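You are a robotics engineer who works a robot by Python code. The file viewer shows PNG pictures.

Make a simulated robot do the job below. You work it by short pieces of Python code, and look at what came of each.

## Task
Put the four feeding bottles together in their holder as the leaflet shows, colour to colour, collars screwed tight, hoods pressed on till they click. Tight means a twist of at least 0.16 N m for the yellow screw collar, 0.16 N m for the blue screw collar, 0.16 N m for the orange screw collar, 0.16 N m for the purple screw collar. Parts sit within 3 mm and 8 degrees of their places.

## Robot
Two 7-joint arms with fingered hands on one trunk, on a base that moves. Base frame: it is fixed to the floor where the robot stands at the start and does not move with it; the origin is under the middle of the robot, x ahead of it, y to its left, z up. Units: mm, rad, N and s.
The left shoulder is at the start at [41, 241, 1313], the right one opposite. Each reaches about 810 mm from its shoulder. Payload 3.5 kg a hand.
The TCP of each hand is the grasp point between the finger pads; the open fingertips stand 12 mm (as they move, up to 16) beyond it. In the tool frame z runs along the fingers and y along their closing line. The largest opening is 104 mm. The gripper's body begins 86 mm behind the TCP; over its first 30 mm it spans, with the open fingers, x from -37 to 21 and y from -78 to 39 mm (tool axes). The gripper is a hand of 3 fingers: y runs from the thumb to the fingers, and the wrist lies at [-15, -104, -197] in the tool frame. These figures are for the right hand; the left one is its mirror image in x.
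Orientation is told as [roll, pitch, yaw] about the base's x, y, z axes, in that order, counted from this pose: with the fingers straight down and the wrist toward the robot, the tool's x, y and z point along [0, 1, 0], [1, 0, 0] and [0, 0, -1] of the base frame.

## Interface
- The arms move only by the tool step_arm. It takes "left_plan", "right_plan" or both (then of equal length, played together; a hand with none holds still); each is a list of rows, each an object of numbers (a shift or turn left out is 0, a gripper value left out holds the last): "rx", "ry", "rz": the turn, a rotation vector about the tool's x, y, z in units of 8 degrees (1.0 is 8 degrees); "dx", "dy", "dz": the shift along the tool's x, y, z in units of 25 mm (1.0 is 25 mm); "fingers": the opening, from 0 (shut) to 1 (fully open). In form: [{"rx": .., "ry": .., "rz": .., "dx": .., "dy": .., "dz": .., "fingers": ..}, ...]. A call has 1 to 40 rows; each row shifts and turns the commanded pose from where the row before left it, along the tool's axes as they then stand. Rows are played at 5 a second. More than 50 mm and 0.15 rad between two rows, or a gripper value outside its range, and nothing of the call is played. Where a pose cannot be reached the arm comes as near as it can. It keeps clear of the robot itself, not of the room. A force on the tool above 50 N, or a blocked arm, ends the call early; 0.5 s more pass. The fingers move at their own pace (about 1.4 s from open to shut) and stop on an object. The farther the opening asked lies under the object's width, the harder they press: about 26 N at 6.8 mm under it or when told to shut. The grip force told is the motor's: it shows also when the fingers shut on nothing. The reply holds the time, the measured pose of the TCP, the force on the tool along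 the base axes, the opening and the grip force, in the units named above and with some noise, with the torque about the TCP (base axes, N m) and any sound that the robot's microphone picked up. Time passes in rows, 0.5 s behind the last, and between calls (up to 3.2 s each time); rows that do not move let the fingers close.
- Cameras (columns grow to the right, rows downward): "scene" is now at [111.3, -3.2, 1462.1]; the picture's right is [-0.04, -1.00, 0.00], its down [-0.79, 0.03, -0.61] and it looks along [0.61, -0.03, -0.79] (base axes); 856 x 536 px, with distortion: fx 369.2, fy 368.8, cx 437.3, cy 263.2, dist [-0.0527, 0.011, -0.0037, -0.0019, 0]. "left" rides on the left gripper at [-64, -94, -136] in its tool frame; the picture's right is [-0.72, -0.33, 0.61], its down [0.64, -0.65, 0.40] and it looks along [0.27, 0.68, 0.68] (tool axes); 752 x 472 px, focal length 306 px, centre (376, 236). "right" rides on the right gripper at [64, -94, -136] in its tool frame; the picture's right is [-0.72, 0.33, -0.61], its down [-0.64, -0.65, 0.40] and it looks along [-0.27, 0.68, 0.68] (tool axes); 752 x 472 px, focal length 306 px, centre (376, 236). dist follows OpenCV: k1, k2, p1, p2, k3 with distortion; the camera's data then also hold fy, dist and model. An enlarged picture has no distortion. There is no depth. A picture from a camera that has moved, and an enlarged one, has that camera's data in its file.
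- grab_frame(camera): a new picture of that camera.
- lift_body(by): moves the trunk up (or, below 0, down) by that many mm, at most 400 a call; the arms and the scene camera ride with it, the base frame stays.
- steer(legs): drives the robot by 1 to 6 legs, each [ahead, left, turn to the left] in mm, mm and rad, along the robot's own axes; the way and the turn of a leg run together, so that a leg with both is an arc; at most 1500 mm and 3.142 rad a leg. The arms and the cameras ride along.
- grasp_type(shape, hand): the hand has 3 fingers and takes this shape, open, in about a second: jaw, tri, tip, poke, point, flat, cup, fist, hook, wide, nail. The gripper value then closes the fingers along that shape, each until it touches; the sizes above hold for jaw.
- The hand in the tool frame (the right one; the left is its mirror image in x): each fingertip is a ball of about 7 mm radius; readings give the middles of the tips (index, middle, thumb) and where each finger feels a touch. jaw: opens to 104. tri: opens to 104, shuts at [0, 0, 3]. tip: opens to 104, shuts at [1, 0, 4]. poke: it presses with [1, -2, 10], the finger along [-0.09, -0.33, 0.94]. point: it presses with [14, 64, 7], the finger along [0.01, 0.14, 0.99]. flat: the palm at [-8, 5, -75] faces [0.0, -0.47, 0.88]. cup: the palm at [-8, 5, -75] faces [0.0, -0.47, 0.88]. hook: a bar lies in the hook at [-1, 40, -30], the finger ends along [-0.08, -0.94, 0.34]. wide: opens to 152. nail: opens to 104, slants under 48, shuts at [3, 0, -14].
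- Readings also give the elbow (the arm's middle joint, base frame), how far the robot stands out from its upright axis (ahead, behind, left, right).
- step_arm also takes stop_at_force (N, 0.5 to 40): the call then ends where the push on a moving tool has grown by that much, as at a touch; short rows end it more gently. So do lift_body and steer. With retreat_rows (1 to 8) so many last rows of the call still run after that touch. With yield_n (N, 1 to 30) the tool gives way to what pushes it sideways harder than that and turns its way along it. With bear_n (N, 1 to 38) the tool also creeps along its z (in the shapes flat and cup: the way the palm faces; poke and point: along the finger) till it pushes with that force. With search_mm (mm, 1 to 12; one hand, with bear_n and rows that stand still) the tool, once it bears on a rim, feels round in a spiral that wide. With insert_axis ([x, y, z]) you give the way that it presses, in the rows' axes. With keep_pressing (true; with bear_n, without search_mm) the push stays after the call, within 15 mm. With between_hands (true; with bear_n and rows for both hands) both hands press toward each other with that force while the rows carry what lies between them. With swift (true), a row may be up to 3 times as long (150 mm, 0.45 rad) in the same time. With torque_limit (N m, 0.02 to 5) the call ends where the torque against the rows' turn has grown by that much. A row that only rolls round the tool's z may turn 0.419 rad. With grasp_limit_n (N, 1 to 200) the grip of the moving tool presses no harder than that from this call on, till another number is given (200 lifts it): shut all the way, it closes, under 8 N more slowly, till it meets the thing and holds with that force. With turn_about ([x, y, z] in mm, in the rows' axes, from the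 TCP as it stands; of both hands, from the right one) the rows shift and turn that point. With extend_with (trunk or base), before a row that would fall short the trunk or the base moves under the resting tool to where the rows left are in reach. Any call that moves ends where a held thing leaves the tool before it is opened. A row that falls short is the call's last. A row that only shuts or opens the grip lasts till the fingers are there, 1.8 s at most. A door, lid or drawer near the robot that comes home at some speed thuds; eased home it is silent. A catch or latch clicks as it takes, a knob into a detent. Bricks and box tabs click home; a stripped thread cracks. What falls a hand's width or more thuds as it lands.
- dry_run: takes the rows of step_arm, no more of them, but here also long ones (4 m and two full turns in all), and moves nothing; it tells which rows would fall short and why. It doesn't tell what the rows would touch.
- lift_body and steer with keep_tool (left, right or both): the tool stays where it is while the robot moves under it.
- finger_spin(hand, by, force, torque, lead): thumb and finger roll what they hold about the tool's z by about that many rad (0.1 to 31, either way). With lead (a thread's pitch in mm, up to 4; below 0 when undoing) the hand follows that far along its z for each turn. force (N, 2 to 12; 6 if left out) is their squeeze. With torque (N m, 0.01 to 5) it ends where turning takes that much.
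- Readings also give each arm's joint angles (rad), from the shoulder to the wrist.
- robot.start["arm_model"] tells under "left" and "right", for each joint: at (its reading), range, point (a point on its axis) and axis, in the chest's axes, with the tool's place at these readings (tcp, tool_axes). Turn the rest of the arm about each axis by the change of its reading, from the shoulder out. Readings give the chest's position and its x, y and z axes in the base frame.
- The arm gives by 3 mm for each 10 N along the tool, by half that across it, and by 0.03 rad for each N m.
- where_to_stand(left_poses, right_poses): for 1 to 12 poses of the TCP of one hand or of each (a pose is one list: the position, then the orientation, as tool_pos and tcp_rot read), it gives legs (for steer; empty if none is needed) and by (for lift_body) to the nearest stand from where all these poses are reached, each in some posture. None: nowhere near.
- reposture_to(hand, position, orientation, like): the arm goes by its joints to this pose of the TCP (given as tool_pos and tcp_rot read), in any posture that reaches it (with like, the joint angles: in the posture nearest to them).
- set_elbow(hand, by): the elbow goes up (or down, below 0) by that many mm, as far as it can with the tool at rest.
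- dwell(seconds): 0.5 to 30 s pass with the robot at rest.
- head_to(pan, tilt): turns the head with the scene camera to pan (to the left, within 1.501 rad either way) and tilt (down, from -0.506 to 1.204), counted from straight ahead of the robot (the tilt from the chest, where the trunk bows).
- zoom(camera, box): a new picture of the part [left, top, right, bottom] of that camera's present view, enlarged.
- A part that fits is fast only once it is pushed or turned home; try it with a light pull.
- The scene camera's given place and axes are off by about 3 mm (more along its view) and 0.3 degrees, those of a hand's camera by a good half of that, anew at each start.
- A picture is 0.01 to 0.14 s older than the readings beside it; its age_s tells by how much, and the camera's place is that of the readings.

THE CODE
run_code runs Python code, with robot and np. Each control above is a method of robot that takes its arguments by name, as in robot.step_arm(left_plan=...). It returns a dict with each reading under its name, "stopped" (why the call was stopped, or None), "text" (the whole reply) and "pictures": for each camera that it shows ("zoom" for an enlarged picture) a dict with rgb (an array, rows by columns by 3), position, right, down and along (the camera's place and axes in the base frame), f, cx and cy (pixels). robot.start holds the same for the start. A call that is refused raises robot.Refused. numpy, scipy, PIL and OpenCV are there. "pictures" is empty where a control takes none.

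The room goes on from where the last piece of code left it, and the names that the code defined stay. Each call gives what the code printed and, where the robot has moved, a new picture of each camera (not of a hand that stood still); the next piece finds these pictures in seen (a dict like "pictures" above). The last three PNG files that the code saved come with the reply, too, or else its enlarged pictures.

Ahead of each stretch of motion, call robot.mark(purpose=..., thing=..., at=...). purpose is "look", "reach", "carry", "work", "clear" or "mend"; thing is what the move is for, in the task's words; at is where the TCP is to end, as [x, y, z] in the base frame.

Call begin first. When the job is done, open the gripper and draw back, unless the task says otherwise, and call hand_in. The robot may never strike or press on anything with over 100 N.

Request:
begin()

```text
The code runs in /workdir/runs/start0.
clock: 0.0
left_tool_pos: [456.6, 122.1, 1081.3]
left_tcp_rot: [0.001, -0.001, 0.0]
left_contact_force: [0.6, -0.1, -0.5]
left_wrist_torque: [-0.01, 0.0, 0.0]
left_finger_gap: 103.8
left_grip_force: 0.1
left_shape: jaw
left_fingertips: [[-6.9, 58.1, 3.4], [10.7, 59.2, 4.0], [0.4, -59.3, 2.7]]
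left_joint angles: [0.565, 0.035, -0.405, 2.136, -0.024, -1.997, 0.396]
left_elbow: [212.4, 242.5, 1062.0]
right_tool_pos: [417.7, -221.3, 1082.1]
right_tcp_rot: [0.001, 0.0, 0.001]
right_contact_force: [-0.1, -0.1, -0.3]
right_wrist_torque: [-0.02, 0.04, -0.02]
right_finger_gap: 103.7
right_grip_force: 0.0
right_shape: jaw
right_fingertips: [[7.0, 57.6, 2.3], [-11.2, 59.5, 4.8], [0.5, -58.6, 1.9]]
right_joint angles: [0.45, 0.372, -0.218, 2.361, 0.325, -2.0, 0.454]
right_elbow: [178.0, -342.1, 1060.1]
trunk travel left (down, up): [-408.0, 346.0]
robot x, y, heading: [-1.5, 0.3, -0.002]
stands out: [533.0, 240.0, 304.0, 409.0]
chest position: [19.9, 0.6, 1313.8]
chest axes: [[0.9984, 0.0, -0.0574], [0.0, 1.0, 0.0], [0.0574, 0.0, 0.9984]]
head pan, tilt: [-0.044, 0.915]
at 0 s; pictures: scene, right, left
```

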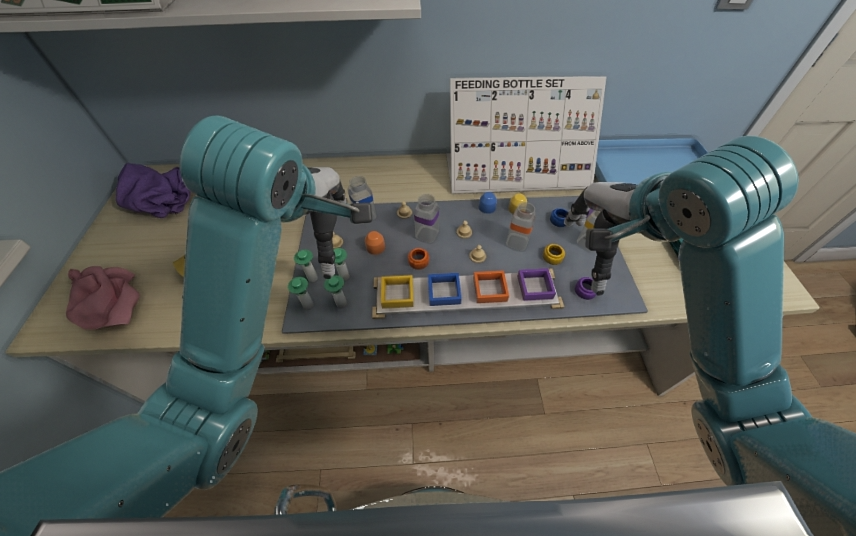

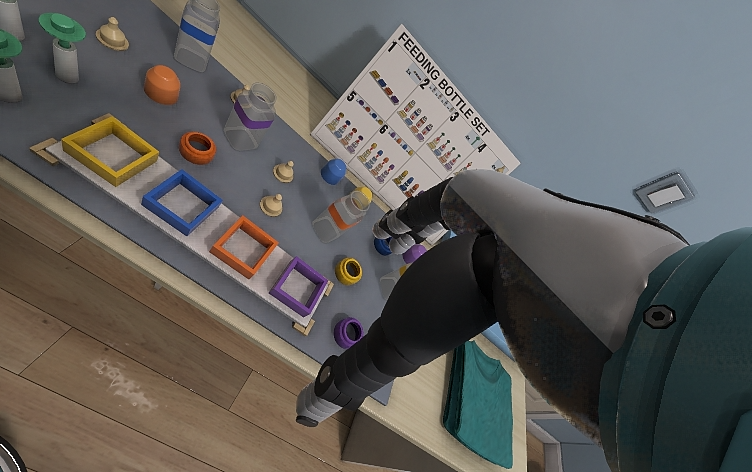

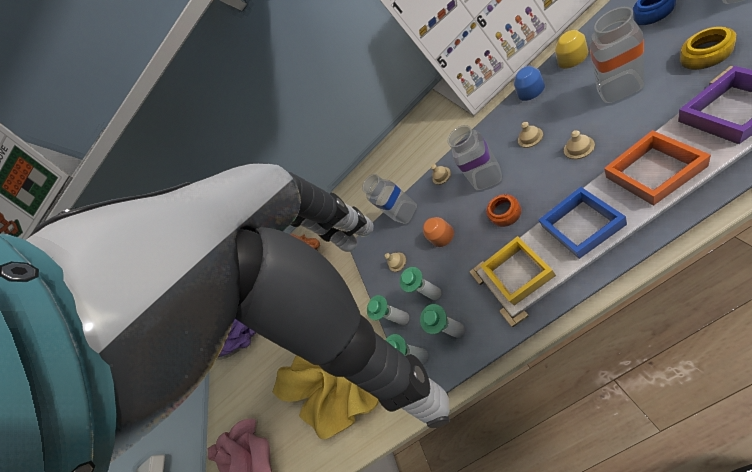

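```python
from PIL import Image
import os
def save(p,name,scale=1):
    im=Image.fromarray(p['rgb'] if isinstance(p,dict) else p)
    if scale!=1: im=im.resize((int(im.width*scale),int(im.height*scale)),Image.LANCZOS)
    im.save(name)
r=robot.zoom(camera='scene',box=[440,70,615,200])
print(r['text'])
p=r['pictures']['zoom']; print({k:(v.shape if k=='rgb' else v) for k,v in p.items()})
save(p,'leaf.png')
print(robot.start.keys())
print({k:(v.shape if k=='rgb' else v) for k,v in robot.start['pictures']['scene'].items()})
print(robot.start['arm_model'])
```

```text
4.01 times; it has an f, cx and cy of its own
{'position': array([ 111.3,   -3.2, 1462.1]), 'right': array([-0.0437, -0.999 ,  0.    ]), 'down': array([-0.7919,  0.0347, -0.6096]), 'along': array([ 0.609 , -0.0267, -0.7927]), 'f': 1479.2, 'cx': 57.4, 'cy': 789.9, 'age_s': 0.024, 'rgb': (537, 856, 3)}
dict_keys(['stopped', 'text', 'clock', 'left_tool_pos', 'left_tcp_rot', 'left_contact_force', 'left_wrist_torque', 'left_finger_gap', 'left_grip_force', 'left_shape', 'left_fingertips', 'left_joint angles', 'left_elbow', 'right_tool_pos', 'right_tcp_rot', 'right_contact_force', 'right_wrist_torque', 'right_finger_gap', 'right_grip_force', 'right_shape', 'right_fingertips', 'right_joint angles', 'right_elbow', 'trunk travel left (down, up)', 'robot x, y, heading', 'stands out', 'chest position', 'chest axes', 'head pan, tilt', 'pictures', 'arm_model'])
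{'position': array([ 111.3,   -3.2, 1462.1]), 'right': array([-0.0437, -0.999 ,  0.    ]), 'down': array([-0.7919,  0.0347, -0.6096]), 'along': array([ 0.609 , -0.0267, -0.7927]), 'f': 369.2, 'cx': 437.3, 'cy': 263.2, 'fy': 368.8, 'dist': array([-0.0527,  0.011 , -0.0037, -0.0019,  0.    ]), 'model': 'radial', 'age_s': 0.024, 'rgb': (536, 856, 3)}
{'left': {'at': [0.56496, 0.03526, -0.40527, 2.13681, -0.02443, -1.99578, 0.39619], 'range': [[-1.15192, 2.96706], [-0.40143, 2.56563], [-2.56563, 2.56563], [0.03491, 2.51327], [-2.86234, 2.86234], [-2.00713, 2.00713], [-3.00197, 3.00197]], 'point': [[20.0, 173.5, 0.0], [20.0, 240.5, 0.0], [68.4, 243.7, -76.4], [203.9, 239.8, -240.8], [262.3, 203.3, -177.4], [333.2, 136.8, -15.0], [368.8, 136.8, -56.9]], 'axis': [[0.0, -1.0, 0.0], [0.8446, 0.0, 0.5354], [-0.5351, -0.0353, 0.8441], [-0.3157, -0.9184, -0.2385], [-0.3745, 0.3515, -0.858], [-0.2943, -0.9226, -0.2495], [-0.6467, 0.0, 0.7628]], 'slides': [False, False, False, False, False, False, False], 'tcp': [448.8, 121.7, -205.9], 'tool_axes': [[0.0, 1.0, 0.0], [0.9983, 0.0, 0.0574], [0.0574, 0.0, -0.9983]]}, 'right': {'at': [0.44977, 0.37158, -0.21729, 2.36213, 0.32393, -1.9998, 0.45448], 'range': [[-1.15192, 2.96706], [-0.40143, 2.56563], [-2.56563, 2.56563], [0.03491, 2.51327], [-2.86234, 2.86234], [-2.00713, 2.00713], [-3.00197, 3.00197]], 'point': [[20.0, -173.5, 0.0], [20.0, -240.5, 0.0], [56.7, -273.4, -75.9], [168.4, -344.3, -242.9], [226.8, -311.9, -177.3], [293.8, -236.3, -17.2], [329.4, -236.3, -59.1]], 'axis': [[0.0, -1.0, 0.0], [-0.9005, 0.0, -0.4348], [0.4051, -0.3631, -0.8391], [0.04, -0.9098, 0.4131], [0.354, 0.3995, 0.8456], [0.3353, -0.8983, 0.284], [0.6467, 0.0002, -0.7628]], 'slides': [False, False, False, False, False, False, False], 'tcp': [409.4, -221.1, -208.1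], 'tool_axes': [[-0.0005, 1.0, -0.0001], [0.9983, 0.0005, 0.0574], [0.0574, -0.0001, -0.9983]]}}
at 0 s; pictures: leaf.png
```

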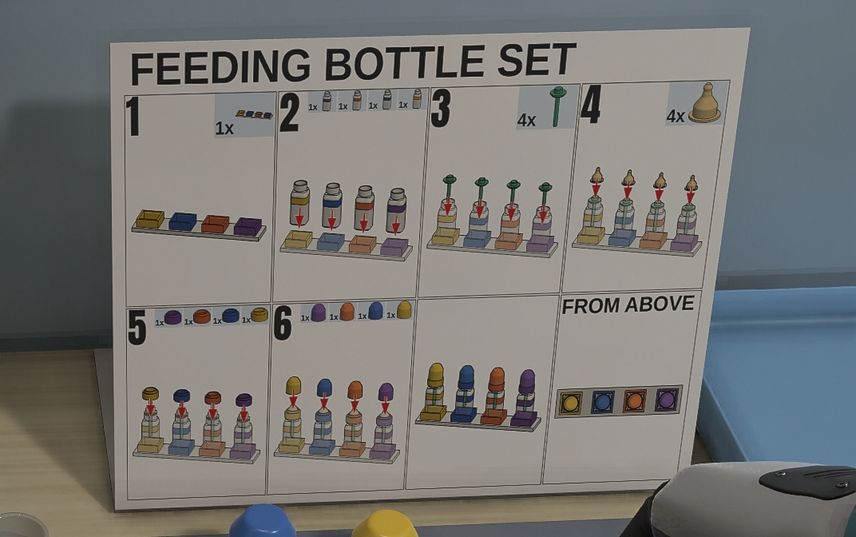

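```python
def zm(cam,box,name=None):
    r=robot.zoom(camera=cam,box=box); p=r['pictures']['zoom']
    if name: save(p,name)
    return p
zm('scene',[485,85,565,140],'a.png')
zm('scene',[525,85,605,140],'b.png')
zm('scene',[450,135,540,195],'c.png')
```

```text
at 0 s; pictures: a.png, b.png, c.png
```

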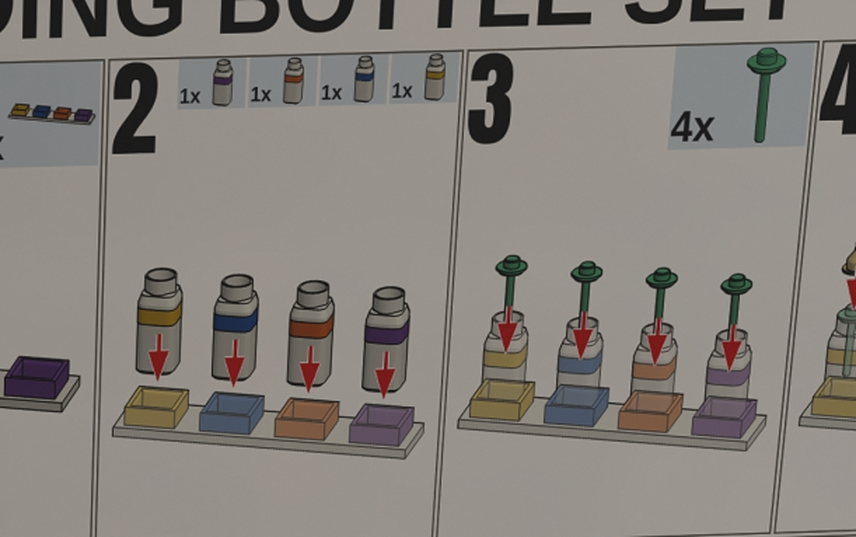

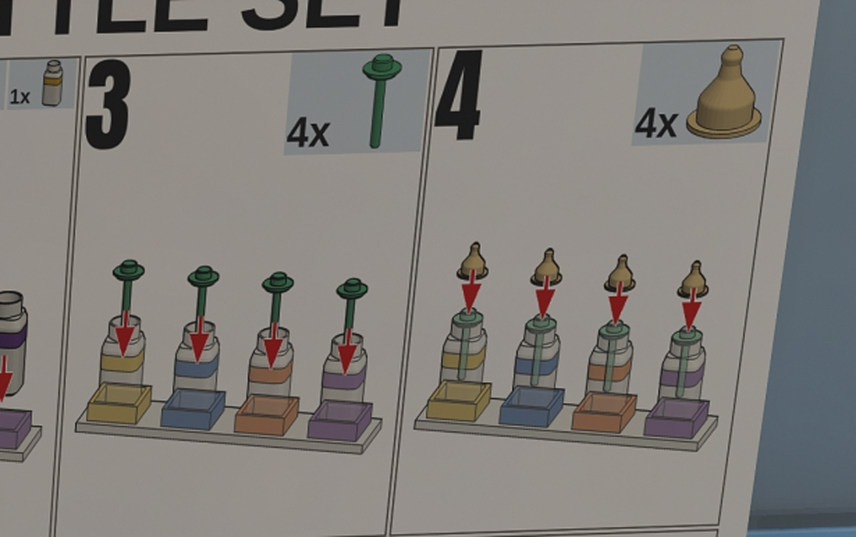

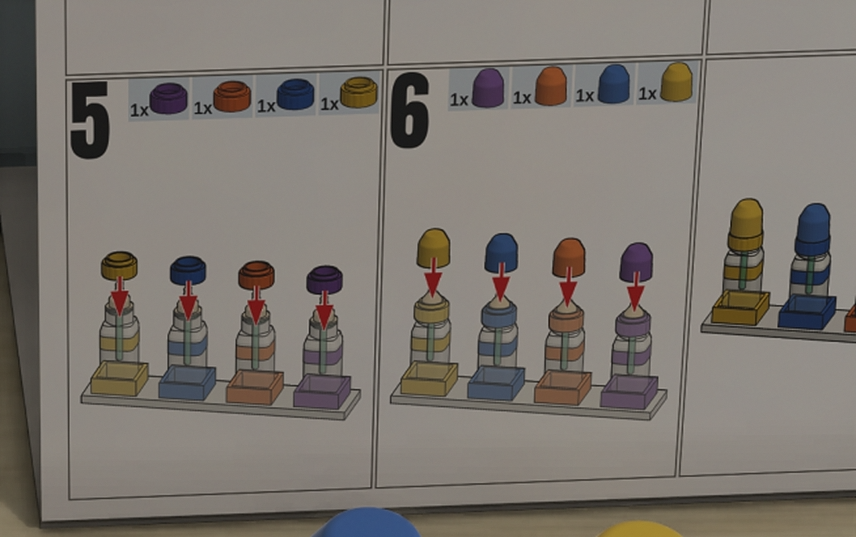

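```python
Z1=zm('scene',[275,170,445,335],'a.png')
Z2=zm('scene',[390,180,560,290],'b.png')
Z3=zm('scene',[490,180,660,320],'c.png')
```

```text
at 0 s; pictures: a.png, b.png, c.png
```

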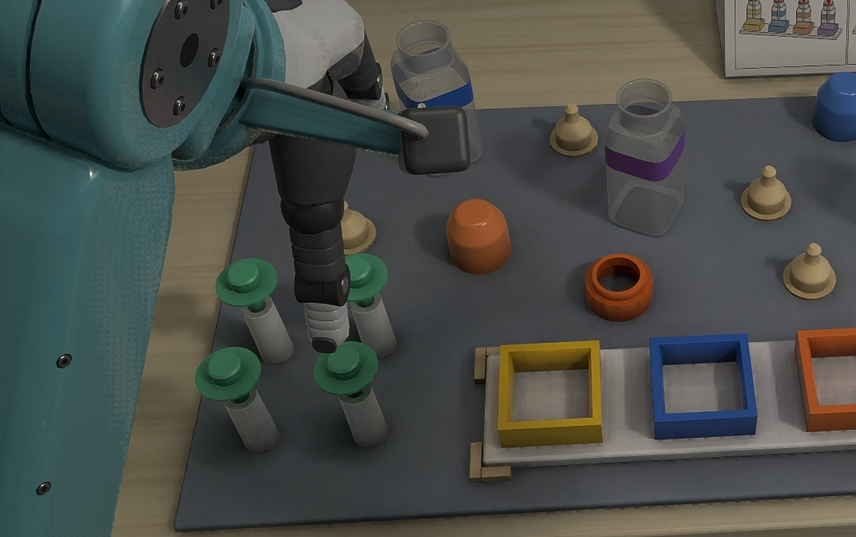

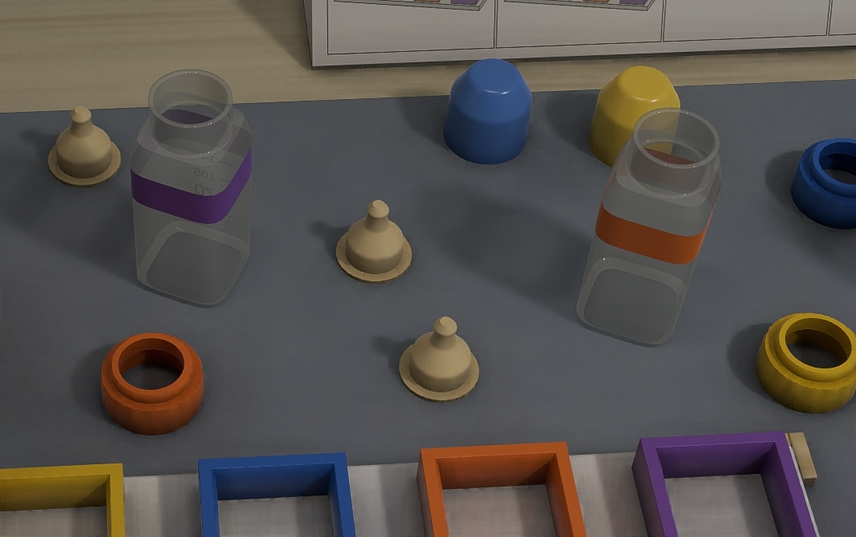

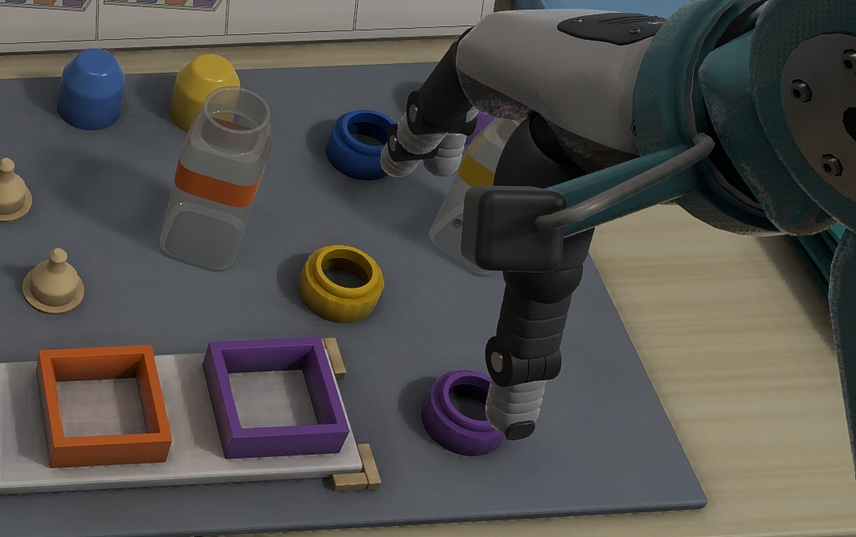

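```python
import cv2
def ray(p,u,v):
    if p.get('dist') is not None and np.any(np.array(p['dist'])!=0):
        K=np.array([[p['f'],0,p['cx']],[0,p.get('fy',p['f']),p['cy']],[0,0,1.]])
        x,y=cv2.undistortPoints(np.array([[[u,v]]],float),K,np.array(p['dist'],float))[0,0]
    else:
        x=(u-p['cx'])/p['f']; y=(v-p['cy'])/p.get('fy',p['f'])
    d=x*np.array(p['right'])+y*np.array(p['down'])+np.array(p['along'])
    return np.array(p['position'],float), d/np.linalg.norm(d)
def proj(p,X):
    X=np.atleast_2d(np.array(X,float))-np.array(p['position'])
    c=np.stack([X@np.array(p['right']),X@np.array(p['down']),X@np.array(p['along'])],1)
    x=c[:,0]/c[:,2]; y=c[:,1]/c[:,2]
    if p.get('dist') is not None:
        k1,k2,p1,p2,k3=p['dist']; r2=x*x+y*y; g=1+k1*r2+k2*r2*r2+k3*r2**3
        x,y=x*g+2*p1*x*y+p2*(r2+2*x*x), y*g+p1*(r2+2*y*y)+2*p2*x*y
    return np.stack([x*p['f']+p['cx'],y*p.get('fy',p['f'])+p['cy']],1)
def onz(p,u,v,z):
    o,d=ray(p,u,v); return o+d*(z-o[2])/d[2]
def tri(*obs):
    A=np.zeros((3,3));b=np.zeros(3);R=[]
    for p,u,v in obs:
        o,d=ray(p,u,v); M=np.eye(3)-np.outer(d,d); A+=M;b+=M@o;R.append((o,M))
    X=np.linalg.solve(A,b)
    return X.round(1),[round(float(np.linalg.norm(M@(X-o))),1) for o,M in R]
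S0=robot.start['pictures']
for k in ['left','right']: print({a:(v.shape if a=='rgb' else v) for a,v in S0[k].items()})
R1=zm('right',[20,80,270,280],'a.png')
R2=zm('right',[190,160,440,360],'b.png')
L1=zm('left',[450,100,752,330],'c.png')
```

```text
{'position': array([ 362.2,   57.2, 1219.2]), 'right': array([-0.3265, -0.7189, -0.6137]), 'down': array([-0.653 ,  0.6409, -0.4034]), 'along': array([ 0.6833,  0.269 , -0.6787]), 'f': 305.5, 'cx': 376.0, 'cy': 236.0, 'age_s': 0.025, 'rgb': (472, 752, 3)}
{'position': array([ 323.6, -156.9, 1218.8]), 'right': array([ 0.3267, -0.7191,  0.6133]), 'down': array([-0.6523, -0.6411, -0.4044]), 'along': array([ 0.6839, -0.2679, -0.6785]), 'f': 305.5, 'cx': 376.0, 'cy': 236.0, 'age_s': 0.052, 'rgb': (472, 752, 3)}
at 0 s; pictures: a.png, b.png, c.png
```

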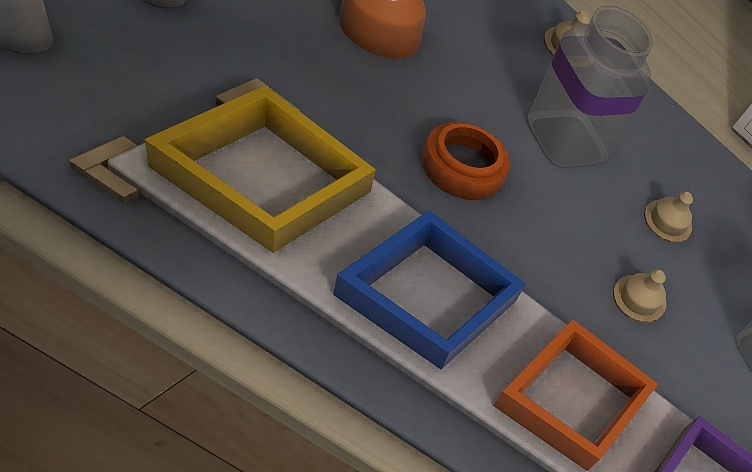

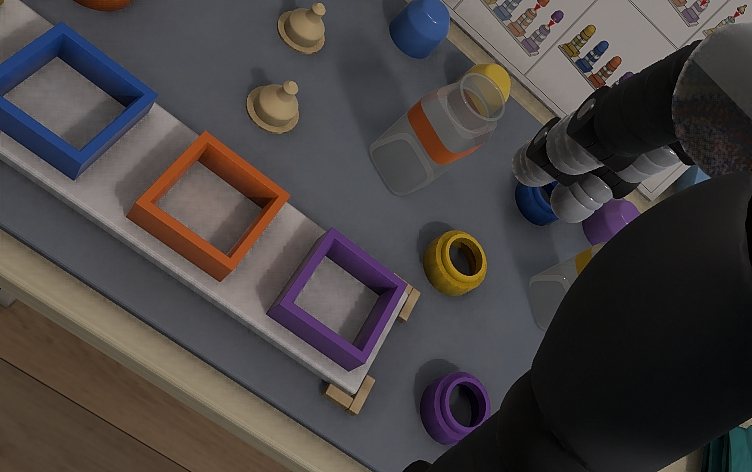

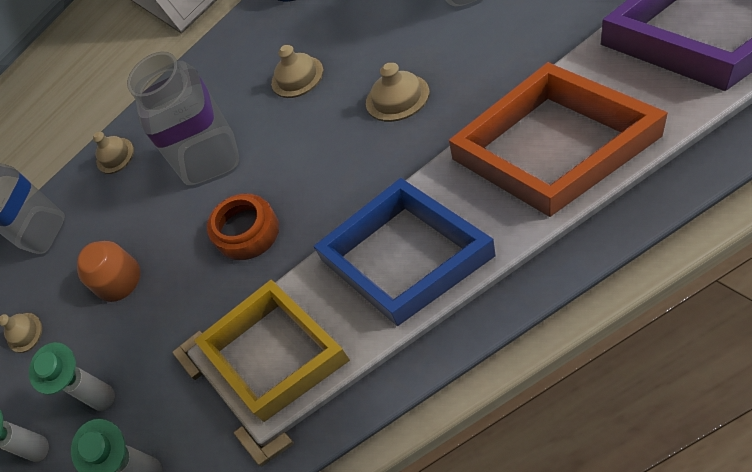

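```python
H1=zm('scene',[368,258,470,325],'a.png')
H2=zm('scene',[465,255,570,320],'b.png')
L2=zm('left',[560,10,752,200],'c.png')
```

```text
at 0 s; pictures: a.png, b.png, c.png
```

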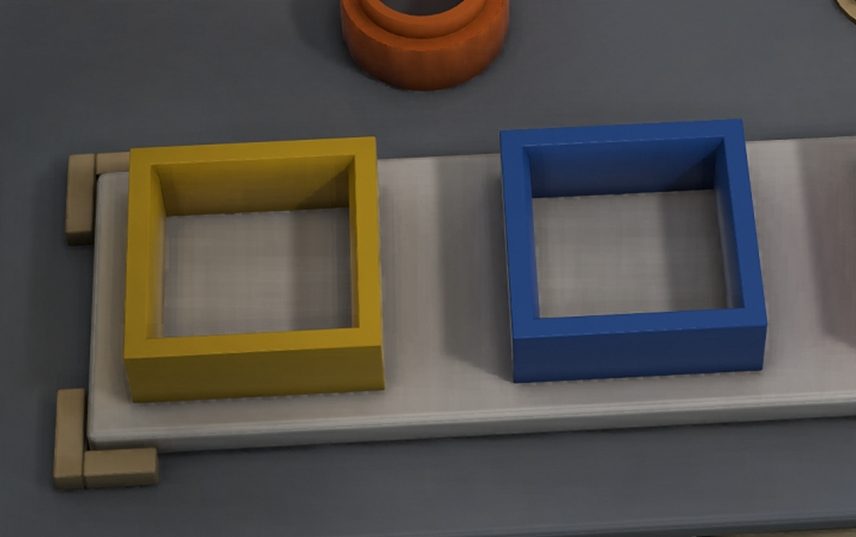

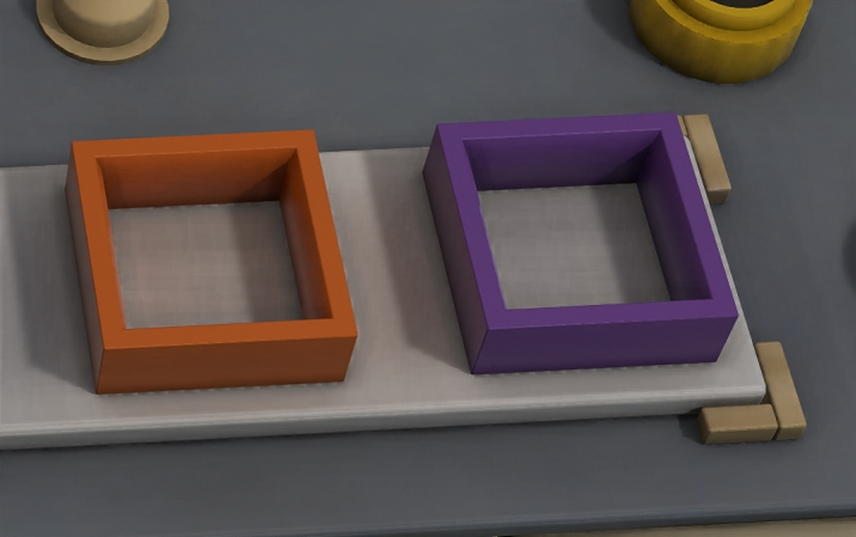

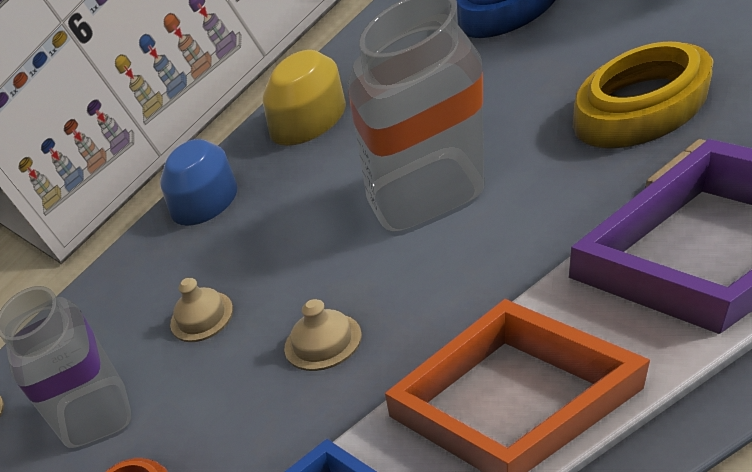

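```python
obs={
'yFL':[(H1,130,149),(R1,266,86),(L1,196,341)],'yFR':[(H1,375,137),(R1,375,169),(L1,274,280)],'yNR':[(H1,383,346),(R1,275,231),(L1,348,353)],'yNL':[(H1,124,358),(R1,146,140),(L1,259,415)],
'bFL':[(H1,500,131),(R1,429,211),(L1,315,246)],'bFR':[(H1,742,119),(R1,525,287),(L1,401,179)],'bNR':[(H1,767,325),(R1,445,351),(L1,494,240)],'bNL':[(H1,513,338),(R1,335,275),(L1,394,313)],
'oFL':[(H2,72,142),(R2,207,131),(L1,450,141)],'oFR':[(H2,314,130),(R2,290,196),(L1,551,63)],'oNR':[(H2,357,335),(R2,222,268),(L1,667,114)],'oNL':[(H2,104,349),(R2,135,202),(L1,552,198)],
'pFL':[(H2,438,124),(R2,333,227),(L2,571,246)],'pFR':[(H2,676,113),(R2,407,284),(L2,709,140)],'pNR':[(H2,738,316),(R2,365,363)],'pNL':[(H2,488,329),(R2,280,305),(L2,730,299)]}
for k,o in obs.items(): print(k,*tri(*o), tri(*o[1:]) if len(o)>2 else '')
```

```text
yFL [604.6  99.9 774. ] [3.0, 1.8, 2.0] (array([602.6,  97.9, 775.8]), [1.1, 1.1])
yFR [603.   29.  778.6] [3.3, 1.8, 2.3] (array([601.4,  27.1, 780.2]), [1.1, 1.1])
yNR [532.2  27.3 778.3] [3.4, 1.6, 2.1] (array([531.4,  25.8, 777.8]), [0.6, 0.6])
yNL [532.1  97.  777. ] [3.9, 1.6, 2.4] (array([530.5,  94.7, 778.2]), [0.1, 0.1])
bFL [604.8  -7.  777. ] [3.5, 2.4, 2.6] (array([603.5,  -8.9, 778.3]), [1.7, 1.7])
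bFR [606.2 -77.  775.9] [3.8, 3.4, 2.4] (array([605.8, -78.8, 775.1]), [2.2, 2.2])
bNR [533.4 -76.9 782.7] [2.8, 1.9, 1.9] (array([533.1, -78.3, 782.9]), [1.3, 1.3])
bNL [533.4  -8.5 779.4] [3.5, 2.4, 2.3] (array([532.6, -10.4, 779.8]), [1.4, 1.4])
oFL [ 606.  -113.   778.6] [3.9, 2.2, 2.1] (array([ 605.9, -115. ,  778.3]), [0.9, 0.9])
oFR [ 603.1 -180.9  784.3] [3.7, 2.7, 1.8] (array([ 603.9, -183.4,  782.5]), [1.2, 1.2])
oNR [ 531.  -178.   790.4] [1.3, 2.6, 2.6] (array([ 531.1, -178.9,  789.9]), [2.5, 2.5])
oNL [ 534.7 -113.8  781.7] [3.7, 2.2, 2.1] (array([ 534.6, -115.8,  781.4]), [1.0, 1.0])
pFL [ 605.6 -217.1  783.2] [3.8, 2.7, 2.5] (array([ 606.8, -219.8,  781.5]), [1.6, 1.6])
pFR [ 604.1 -283.6  786.6] [3.1, 2.5, 2.0] (array([ 606. , -286.8,  783.9]), [1.4, 1.4])
pNR [ 549.6 -293.8  760.7] [2.4, 2.4] 
pNL [ 535.9 -218.4  784.2] [4.3, 3.1, 2.8] (array([ 537. , -221.5,  782.2]), [1.9, 1.9])
at 0 s; pictures: none, as the robot has not moved
```

```python
R3=zm('right',[0,0,290,170],'a.png')
L3=zm('left',[340,110,540,370],'b.png')
R4=zm('right',[300,150,460,360],'c.png')
```

```text
at 0 s; pictures: a.png, b.png, c.png
```

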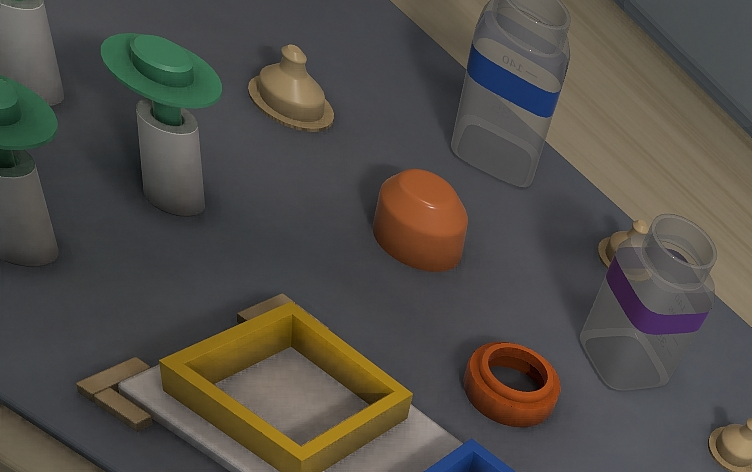

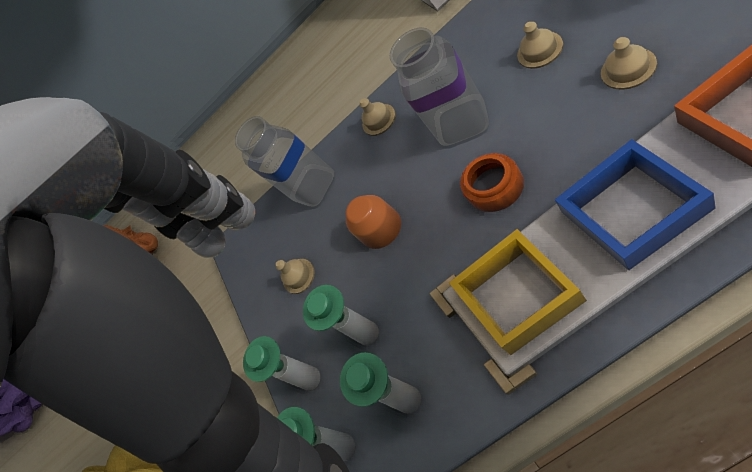

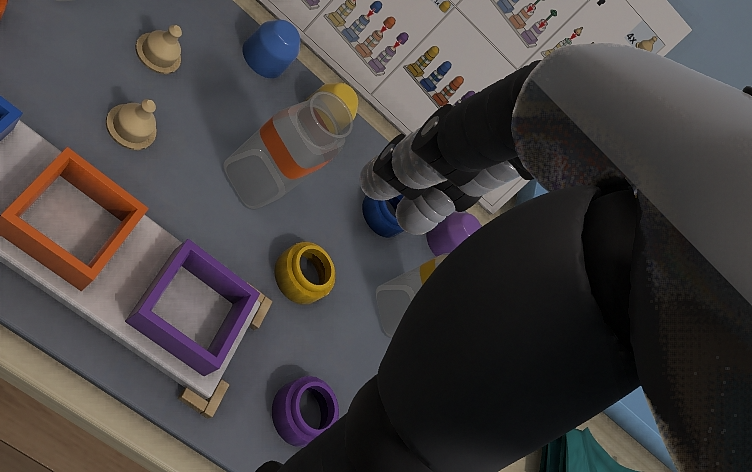

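```python
ob2={
'teatA':[(R3,293,50),(L3,281,264)],
'teatB':[(Z2,81,111),(L3,365,101),(R3,640,224)],
'teatC':[(Z2,378,205),(L2,188,283),(R2,319,8)],
'teatD':[(Z2,445,322),(L2,314,305),(R2,291,87)],
'botP':[(Z2,190,98),(R3,683,241),(L3,412,48)],
'botO':[(Z2,676,140),(R2,483,96),(L2,408,25)],
'botB':[(Z1,423,38),(L3,252,133)],
'colO':[(Z2,152,364),(R3,516,367),(L3,487,174)],
'colY':[(Z3,345,266),(R2,463,255),(L2,644,70)],
'colP':[(Z3,470,393),(R2,463,404)],
'hoodO':[(Z1,477,213),(R3,421,187),(L3,362,210)],
'hoodB':[(Z2,493,74),(L2,196,152),(R4,284,34)],
'ventFR':[(R3,163,52),(L3,317,303)],
'ventFL':[(Z1,244,272),(L3,256,355)],
'ventNR':[(Z1,342,360),(L3,360,378)],
'matNL':[(Z1,176,525)],
}
for k,o in ob2.items():
    if len(o)>1: print(k,*tri(*o))
for nm,p,u,v in [('matNL',Z1,176,525),('matNR',Z3,706,503),('colB',Z3,365,130),('botYbase',Z3,470,245)]:
    print(nm,onz(p,u,v,748).round())
S=S0['scene']
for u,v in [(8,354),(818,307),(130,165),(452,192),(592,188),(430,365),(660,392)]: print(u,v,onz(S,u,v,745).round(), onz(S,u,v,0).round())
```

```text
teatA [736.8 226.3 782.7] [2.1, 2.1]
teatB [837.7  50.7 783.7] [3.3, 3.4, 3.4]
teatC [ 759.8 -106.1  783.9] [3.8, 3.1, 3.5]
teatD [ 677.8 -132.3  784.9] [4.1, 2.8, 3.4]
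botP [757.9  -8.3 865.1] [2.6, 2.9, 3.0]
botO [ 715.2 -237.3  871. ] [3.2, 2.5, 2.6]
botB [806.  152.9 886.8] [2.4, 2.4]
colO [668.6  14.8 771.9] [2.7, 2.1, 2.7]
colY [ 659.9 -312.6  784.4] [2.7, 3.3, 2.6]
colP [ 541.1 -349.3  812.1] [3.4, 3.4]
hoodO [713.4 121.3 793.1] [2.4, 3.6, 2.1]
hoodB [ 833.  -175.1  803.4] [5.7, 3.2, 5.3]
ventFR [633.6 193.9 831.3] [2.1, 2.1]
ventFL [638.9 273.7 825.1] [0.7, 0.7]
ventNR [554.7 192.4 834.8] [1.7, 1.7]
matNL [488. 314. 748.]
matNR [ 500. -496.  748.]
colB [ 816. -371.  748.]
botYbase [ 704. -415.  748.]
8 354 [451. 902. 745.] [ 803. 1843.    0.]
818 307 [ 488. -918.  745.] [  880. -1868.     0.]
130 165 [1096.  934.  745.] [2119. 1907.    0.]
452 192 [919. -81. 745.] [1758. -162.    0.]
592 188 [ 920. -495.  745.] [ 1761. -1006.     0.]
430 365 [402.  -1. 745.] [704.   1.   0.]
660 392 [ 320. -453.  745.] [ 537. -921.    0.]
at 0 s; pictures: none, as the robot has not moved
```

```python
Lp=[[838,51,765,0,0,0],[806,153,830,0,0,0],[737,226,765,0,0,0],[640,274,830,0,0,0],[555,274,830,0,0,0],[555,274,930,0,0,0],[570,-254,880,0,0,0],[570,-254,980,0,0,0],[567,62,980,0,0,0],[669,15,760,0,0,0],[758,-8,830,0,0,0]]
Rp=[[833,-175,775,0,0,0],[830,-440,775,0,0,0],[704,-415,830,0,0,0],[560,-370,760,0,0,0],[760,-106,765,0,0,0],[567,62,830,0,0,0],[567,62,990,0,0,0],[570,-254,990,0,0,0],[800,-365,760,0,0,0]]
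print(robot.where_to_stand(left_poses=Lp,right_poses=Rp)['text'])
print(robot.where_to_stand(left_poses=Lp)['text'])
print(robot.where_to_stand(right_poses=Rp)['text'])
```

```text
legs: None
by: None
legs: [[150.0, -150.0, 0.0]]
by: -300.0
legs: [[75.0, 0.0, 0.0], [0.0, 0.0, 0.262]]
by: -400.0
at 0 s; pictures: scene
```

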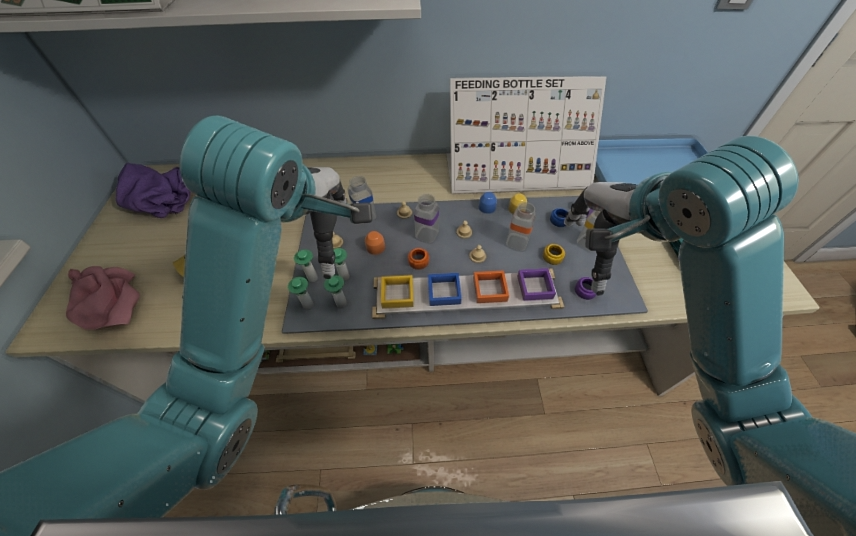

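```python
from scipy.spatial.transform import Rotation as Rot
from scipy.optimize import least_squares
AM=robot.start['arm_model']
R0=np.array([[0,1,0],[1,0,0],[0,0,-1.]]).T
def Rtool(rpy): return Rot.from_euler('xyz',rpy).as_matrix()@R0
def rpy_of(R): return Rot.from_matrix(R@R0.T).as_euler('xyz')
def rodr(a,t):
    K=np.array([[0,-a[2],a[1]],[a[2],0,-a[0]],[-a[1],a[0],0]]); return np.eye(3)+np.sin(t)*K+(1-np.cos(t))*K@K
AMn={h:{k:np.array(v,float) for k,v in AM[h].items()} for h in AM}
for h in AMn: AMn[h]['axis']/=np.linalg.norm(AMn[h]['axis'],axis=1)[:,None]
def fk(h,q,full=False):
    m=AMn[h]; R=np.eye(3); t=np.zeros(3); P=[];A=[]
    for i in range(7):
        P.append(R@m['point'][i]+t); A.append(R@m['axis'][i])
        Ri=rodr(m['axis'][i],q[i]-m['at'][i]); ti=m['point'][i]-Ri@m['point'][i]
        t=R@ti+t; R=R@Ri
    p=R@m['tcp']+t; Rt=R@m['tool_axes'].T
    return (p,Rt,np.array(P),np.array(A)) if full else (p,Rt)
def ik(h,p,R,q0,iters=60,margin=0.02):
    m=AMn[h]; lo=m['range'][:,0]+margin; hi=m['range'][:,1]-margin
    q=np.clip(np.array(q0,float),lo,hi)
    for it in range(iters):
        pp,RR,P,A=fk(h,q,True)
        e=np.r_[(p-pp)/300,Rot.from_matrix(R@RR.T).as_rotvec()]
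        if np.linalg.norm(e)<1e-3: break
        J=np.vstack([np.cross(A,pp-P).T/300,A.T])
        free=np.ones(7,bool)
        for _ in range(3):
            Jf=J*free; dq=Jf.T@np.linalg.solve(Jf@Jf.T+2e-3*np.eye(6),e)
            bad=((q<=lo+1e-6)&(dq<0))|((q>=hi-1e-6)&(dq>0))
            if not bad.any(): break
            free&=~bad
        s=np.abs(dq).max(); 
        if s>0.3: dq*=0.3/s
        q=np.clip(q+dq,lo,hi)
    return q,np.linalg.norm(e)*300
def chest(bx,by,z,pitch,fx=20):
    return np.array([bx+fx,by,z]),Rot.from_euler('y',pitch).as_matrix()
def reach(h,P,yaw,ch,q0=None):
    c,Rc=ch
    q,e=ik(h,Rc.T@(np.array(P,float)-c),Rc.T@Rtool([0,0,yaw]),AMn[h]['at'] if q0 is None else q0)
    return q,e
import time
t=time.time()
for bx in [150,200]:
  for z in [1213,1113,1013]:
    ch=chest(bx,-90,z,0.057)
    print(bx,z)
    for h,PP in [('left',Lp),('right',Rp)]:
        print('  ',h,[int(min(reach(h,P[:3],y,ch)[1] for y in [-.5,0,.5])) for P in PP],[int(reach(h,P[:3],0,ch)[1]) for P in PP])
print(time.time()-t)
```

```text
150 1213
   left [21, 0, 0, 0, 0, 0, 0, 0, 0, 0, 0] [21, 0, 0, 0, 0, 0, 0, 0, 0, 0, 0]
   right [23, 14, 0, 0, 0, 0, 0, 0, 0] [23, 22, 0, 0, 0, 0, 0, 0, 0]
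150 1113
   left [0, 0, 0, 0, 0, 0, 0, 0, 0, 0, 0] [0, 0, 0, 0, 0, 0, 0, 0, 61, 0, 0]
   right [0, 0, 0, 0, 0, 0, 0, 0, 0] [0, 0, 0, 0, 0, 0, 0, 0, 0]
150 1013
   left [0, 0, 0, 0, 0, 0, 0, 0, 120, 0, 0] [0, 0, 0, 0, 0, 29, 0, 0, 122, 0, 0]
   right [0, 0, 0, 0, 0, 0, 0, 0, 0] [0, 0, 0, 0, 0, 0, 0, 0, 0]
200 1213
   left [0, 0, 0, 0, 0, 0, 0, 0, 0, 0, 0] [0, 0, 0, 0, 0, 0, 0, 0, 6, 0, 0]
   right [0, 0, 0, 0, 0, 0, 0, 0, 0] [0, 0, 0, 0, 0, 0, 0, 4, 0]
200 1113
   left [0, 0, 0, 0, 0, 0, 0, 0, 74, 0, 0] [0, 0, 0, 0, 0, 32, 0, 0, 77, 0, 0]
   right [0, 0, 0, 0, 0, 0, 0, 0, 0] [0, 0, 0, 0, 0, 0, 0, 0, 0]
200 1013
   left [0, 0, 0, 0, 0, 0, 0, 0, 140, 0, 0] [0, 0, 0, 0, 32, 30, 0, 0, 144, 0, 0]
   right [0, 0, 0, 0, 0, 0, 0, 0, 0] [0, 0, 0, 9, 0, 0, 0, 0, 0]
9.02064299583435
at 0 s; pictures: none, as the robot has not moved
```

```python
def wts(L=None,R=None):
    kw={}
    if L: kw['left_poses']=L
    if R: kw['right_poses']=R
    r=robot.where_to_stand(**kw); return r['legs'],r['by']
Lp2=[[838,51,770,0,0,0],[806,153,830,0,0,0],[555,274,830,0,0,0],[570,-254,880,0,0,-.6],[570,-254,980,0,0,-.6],[567,62,980,0,0,0]]
Rp2=[[833,-175,775,0,0,0],[830,-440,775,0,0,0],[567,62,830,0,0,.6],[567,62,980,0,0,.6],[570,-254,980,0,0,0]]
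print(wts(Lp2,Rp2)); print(wts(Lp2)); print(wts(None,Rp2))
print(wts([Lp2[0]]),wts([Lp2[3]]),wts([Lp2[4]]),wts([Lp2[5]]))
for u,v in [(440,487),(305,490)]:
    print([onz(S,u,v,z).round() for z in (100,200,300,400)])
# shelf edge line
def plane(p,a,b):
    o,d1=ray(p,*a);o,d2=ray(p,*b);n=np.cross(d1,d2);return o,n/np.linalg.norm(n)
o,n=plane(S0['left'],(190,0),(30,222))
for uv in [(150,12),(300,10),(419,9)]:
    oo,d=ray(S,*uv); print('shelf',(oo+d*((o-oo)@n)/(d@n)).round())
# store a tiled set of sharp views
def tiles(cam,box,w,h,ov=0.25):
    out=[]
    nx=max(1,int(np.ceil((box[2]-box[0]-w*ov)/(w*(1-ov))))); ny=max(1,int(np.ceil((box[3]-box[1]-h*ov)/(h*(1-ov)))))
    for x in np.linspace(box[0],box[2]-w,nx):
        for y in np.linspace(box[1],box[3]-h,ny):
            out.append(robot.zoom(camera=cam,box=[float(x),float(y),float(x+w),float(y+h)])['pictures']['zoom'])
    return out
t=time.time()
V={}
V['s0']=('scene',tiles('scene',[280,165,640,330],140,88))
V['l0']=('left',tiles('left',[350,0,752,370],160,100))
V['r0']=('right',tiles('right',[0,0,440,360],160,100))
print({k:len(v[1]) for k,v in V.items()},time.time()-t)
save(S,'a.png')
```

```text
([[75.0, -75.0, 0.0]], -400.0)
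([[150.0, -150.0, 0.0]], -300.0)
([[150.0, -75.0, 0.0]], -400.0)
([[150.0, -75.0, 0.0]], -300.0) ([[150.0, -75.0, 0.0]], -100.0) ([[150.0, -150.0, 0.0]], 0.0) ([], -100.0)
[array([245., -19., 100.]), array([236., -18., 200.]), array([226., -16., 300.]), array([216., -15., 400.])]
[array([252., 416., 100.]), array([242., 385., 200.]), array([232., 354., 300.]), array([221., 323., 400.])]
shelf [ 868.  472. 1233.]
shelf [ 878.  210. 1224.]
shelf [ 892.   -4. 1217.]
{'s0': 12, 'l0': 20, 'r0': 20} 52.133068561553955
at 0 s; pictures: scene, a.png
```

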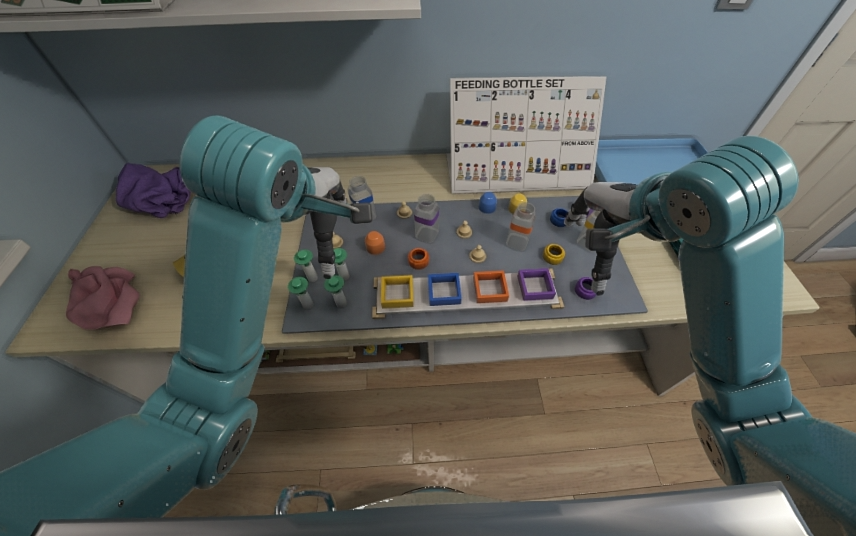

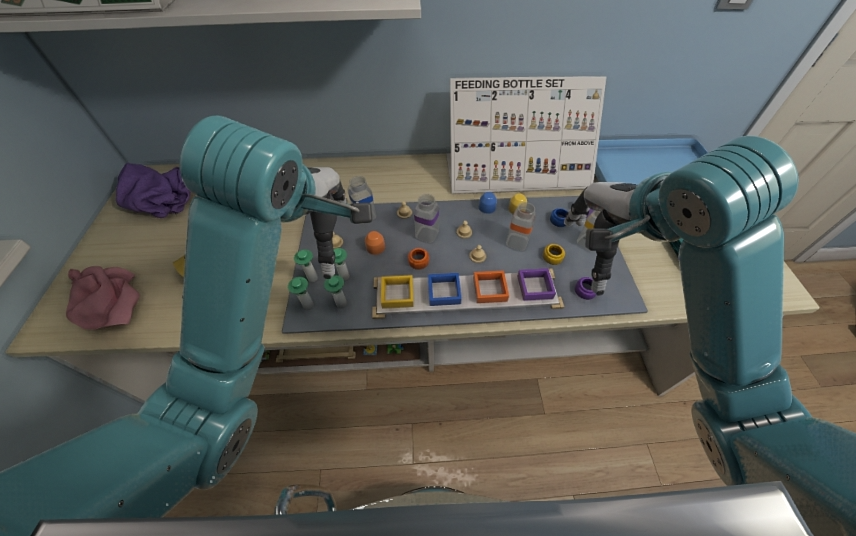

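```python
robot.mark(purpose='reach',thing='feeding bottles',at=[598,-311,1082])
r=robot.steer(legs=[[180,-90,0]])
print(r['text'])
```

```text
clock: 1.9
left_tool_pos: [635.2, 32.1, 1082.4]
left_tcp_rot: [0.001, -0.001, 0.0]
left_contact_force: [0.0, 0.0, 0.1]
left_wrist_torque: [0.01, -0.01, -0.01]
left_finger_gap: 103.8
left_grip_force: 0.2
left_shape: jaw
left_fingertips: [[-6.9, 58.1, 3.4], [10.7, 59.2, 4.0], [0.4, -59.3, 2.7]]
left_joint angles: [0.565, 0.035, -0.405, 2.136, -0.024, -1.995, 0.396]
left_elbow: [390.8, 147.8, 1063.2]
right_tool_pos: [596.4, -311.2, 1083.7]
right_tcp_rot: [0.001, 0.0, 0.001]
right_contact_force: [-0.6, -0.8, -0.4]
right_wrist_torque: [-0.03, -0.01, 0.04]
right_finger_gap: 103.7
right_grip_force: 0.0
right_shape: jaw
right_fingertips: [[7.0, 57.6, 2.3], [-11.2, 59.5, 4.8], [0.5, -58.6, 1.9]]
right_joint angles: [0.45, 0.372, -0.218, 2.361, 0.323, -2.0, 0.454]
right_elbow: [353.9, -433.0, 1062.4]
trunk travel left (down, up): [-408.0, 346.0]
robot x, y, heading: [175.8, -89.5, -0.001]
stands out: [534.0, 240.0, 304.0, 409.0]
chest position: [200.6, -89.6, 1314.3]
chest axes: [[0.9983, 0.0, -0.0581], [0.0, 1.0, 0.0003], [0.0581, -0.0003, 0.9983]]
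head pan, tilt: [-0.044, 0.915]
at 2 s; pictures: scene, right, left
```

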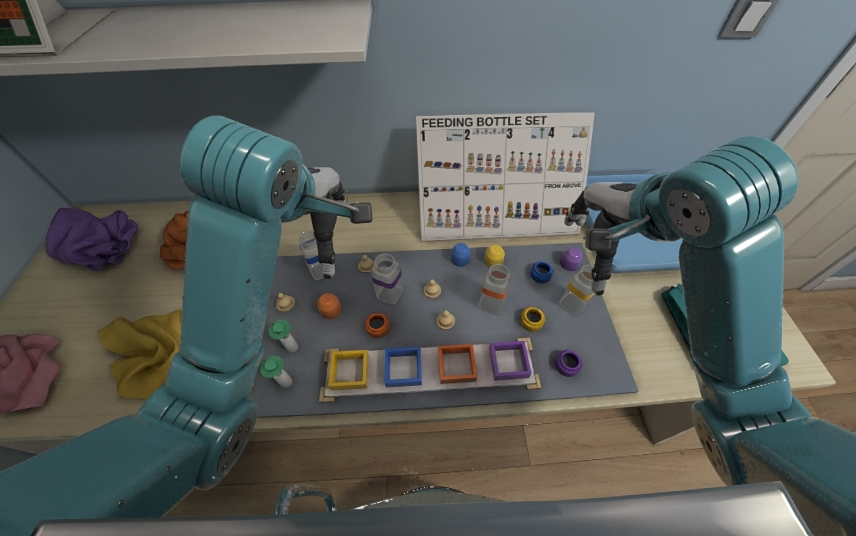

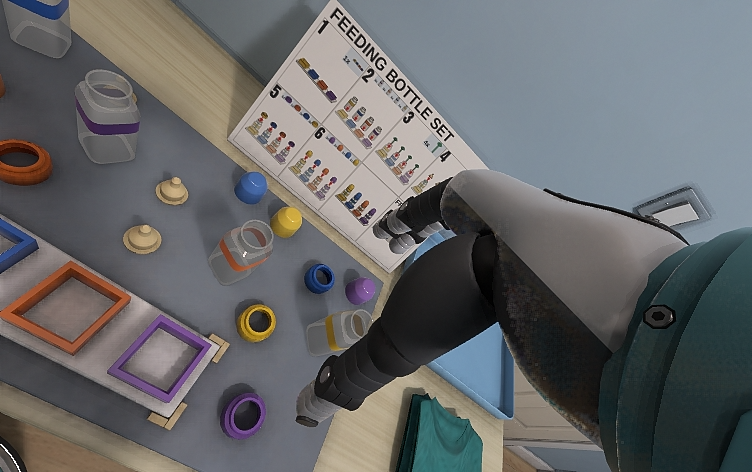

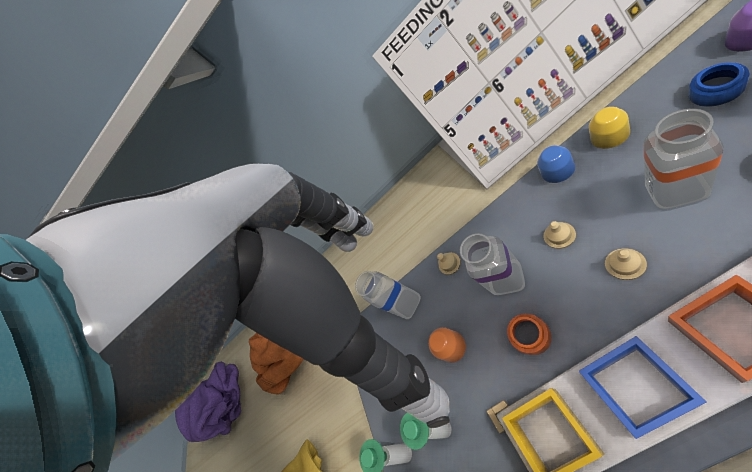

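```python
S1=dict(seen)
V['s1']=('scene',tiles('scene',[255,232,610,410],140,88))
V['l1']=('left',tiles('left',[345,0,752,472],160,100))
V['r1']=('right',tiles('right',[0,0,390,450],160,100))
def mosaic(cam,T,f=None):
    f=f or float(np.median([t['f'] for t in T]))
    bx=np.array([[(-t['cx'])/t['f'],(-t['cy'])/t['f'],(t['rgb'].shape[1]-1-t['cx'])/t['f'],(t['rgb'].shape[0]-1-t['cy'])/t['f']] for t in T])
    x0,y0=bx[:,0].min(),bx[:,1].min(); x1,y1=bx[:,2].max(),bx[:,3].max()
    W,H=int((x1-x0)*f)+1,int((y1-y0)*f)+1; cx,cy=-x0*f,-y0*f
    acc=np.zeros((H,W,3),np.float32); ws=np.zeros((H,W),np.float32)
    for t in T:
        s=f/t['f']; M=np.array([[s,0,cx-s*t['cx']],[0,s,cy-s*t['cy']]])
        h,w=t['rgb'].shape[:2]
        wt=(np.minimum(np.minimum(np.arange(w),np.arange(w)[::-1])[None,:],np.minimum(np.arange(h),np.arange(h)[::-1])[:,None]).astype(np.float32)+0.5)**2
        wi=cv2.warpAffine(wt,M,(W,H)); acc+=cv2.warpAffine(t['rgb'].astype(np.float32),M,(W,H),flags=cv2.INTER_CUBIC,borderMode=cv2.BORDER_REPLICATE)*wi[...,None]; ws+=wi
    m={k:np.mean([t[k] for t in T],0) for k in ['position','right','down','along']}
    m.update(f=f,cx=cx,cy=cy,rgb=np.clip(acc/np.maximum(ws,1e-6)[...,None],0,255).astype(np.uint8),cam=cam)
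    return m
M={k:mosaic(*v) for k,v in V.items()}
for k in M: print(k,M[k]['rgb'].shape,M[k]['f'],M[k]['position'],np.std([t['position'] for t in V[k][1]],0))
save(M['s1'],'a.png',0.7); save(M['l1'],'b.png',0.6); save(M['r1'],'c.png',0.6)
```

```text
s0 (1020, 2211, 3) 2229.3 [ 111.3   -3.2 1462.1] [2.84217094e-14 4.44089210e-16 2.27373675e-13]
l0 (1740, 1889, 3) 1435.6 [ 362.2   57.2 1219.2] [1.13686838e-13 2.13162821e-14 2.27373675e-13]
r0 (1693, 2068, 3) 1435.6 [ 323.6 -156.9 1218.8] [5.68434189e-14 2.84217094e-14 2.27373675e-13]
s1 (1090, 2184, 3) 2204.25 [ 290.4  -93.5 1462. ] [5.68434189e-14 0.00000000e+00 0.00000000e+00]
l1 (2218, 1912, 3) 1435.6 [ 541.4  -32.7 1218.5] [2.27373675e-13 7.10542736e-15 0.00000000e+00]
r1 (2116, 1833, 3) 1435.6 [ 503.  -247.9 1218.6] [0.00000000e+00 2.84217094e-14 2.27373675e-13]
at 2 s; pictures: a.png, b.png, c.png
```

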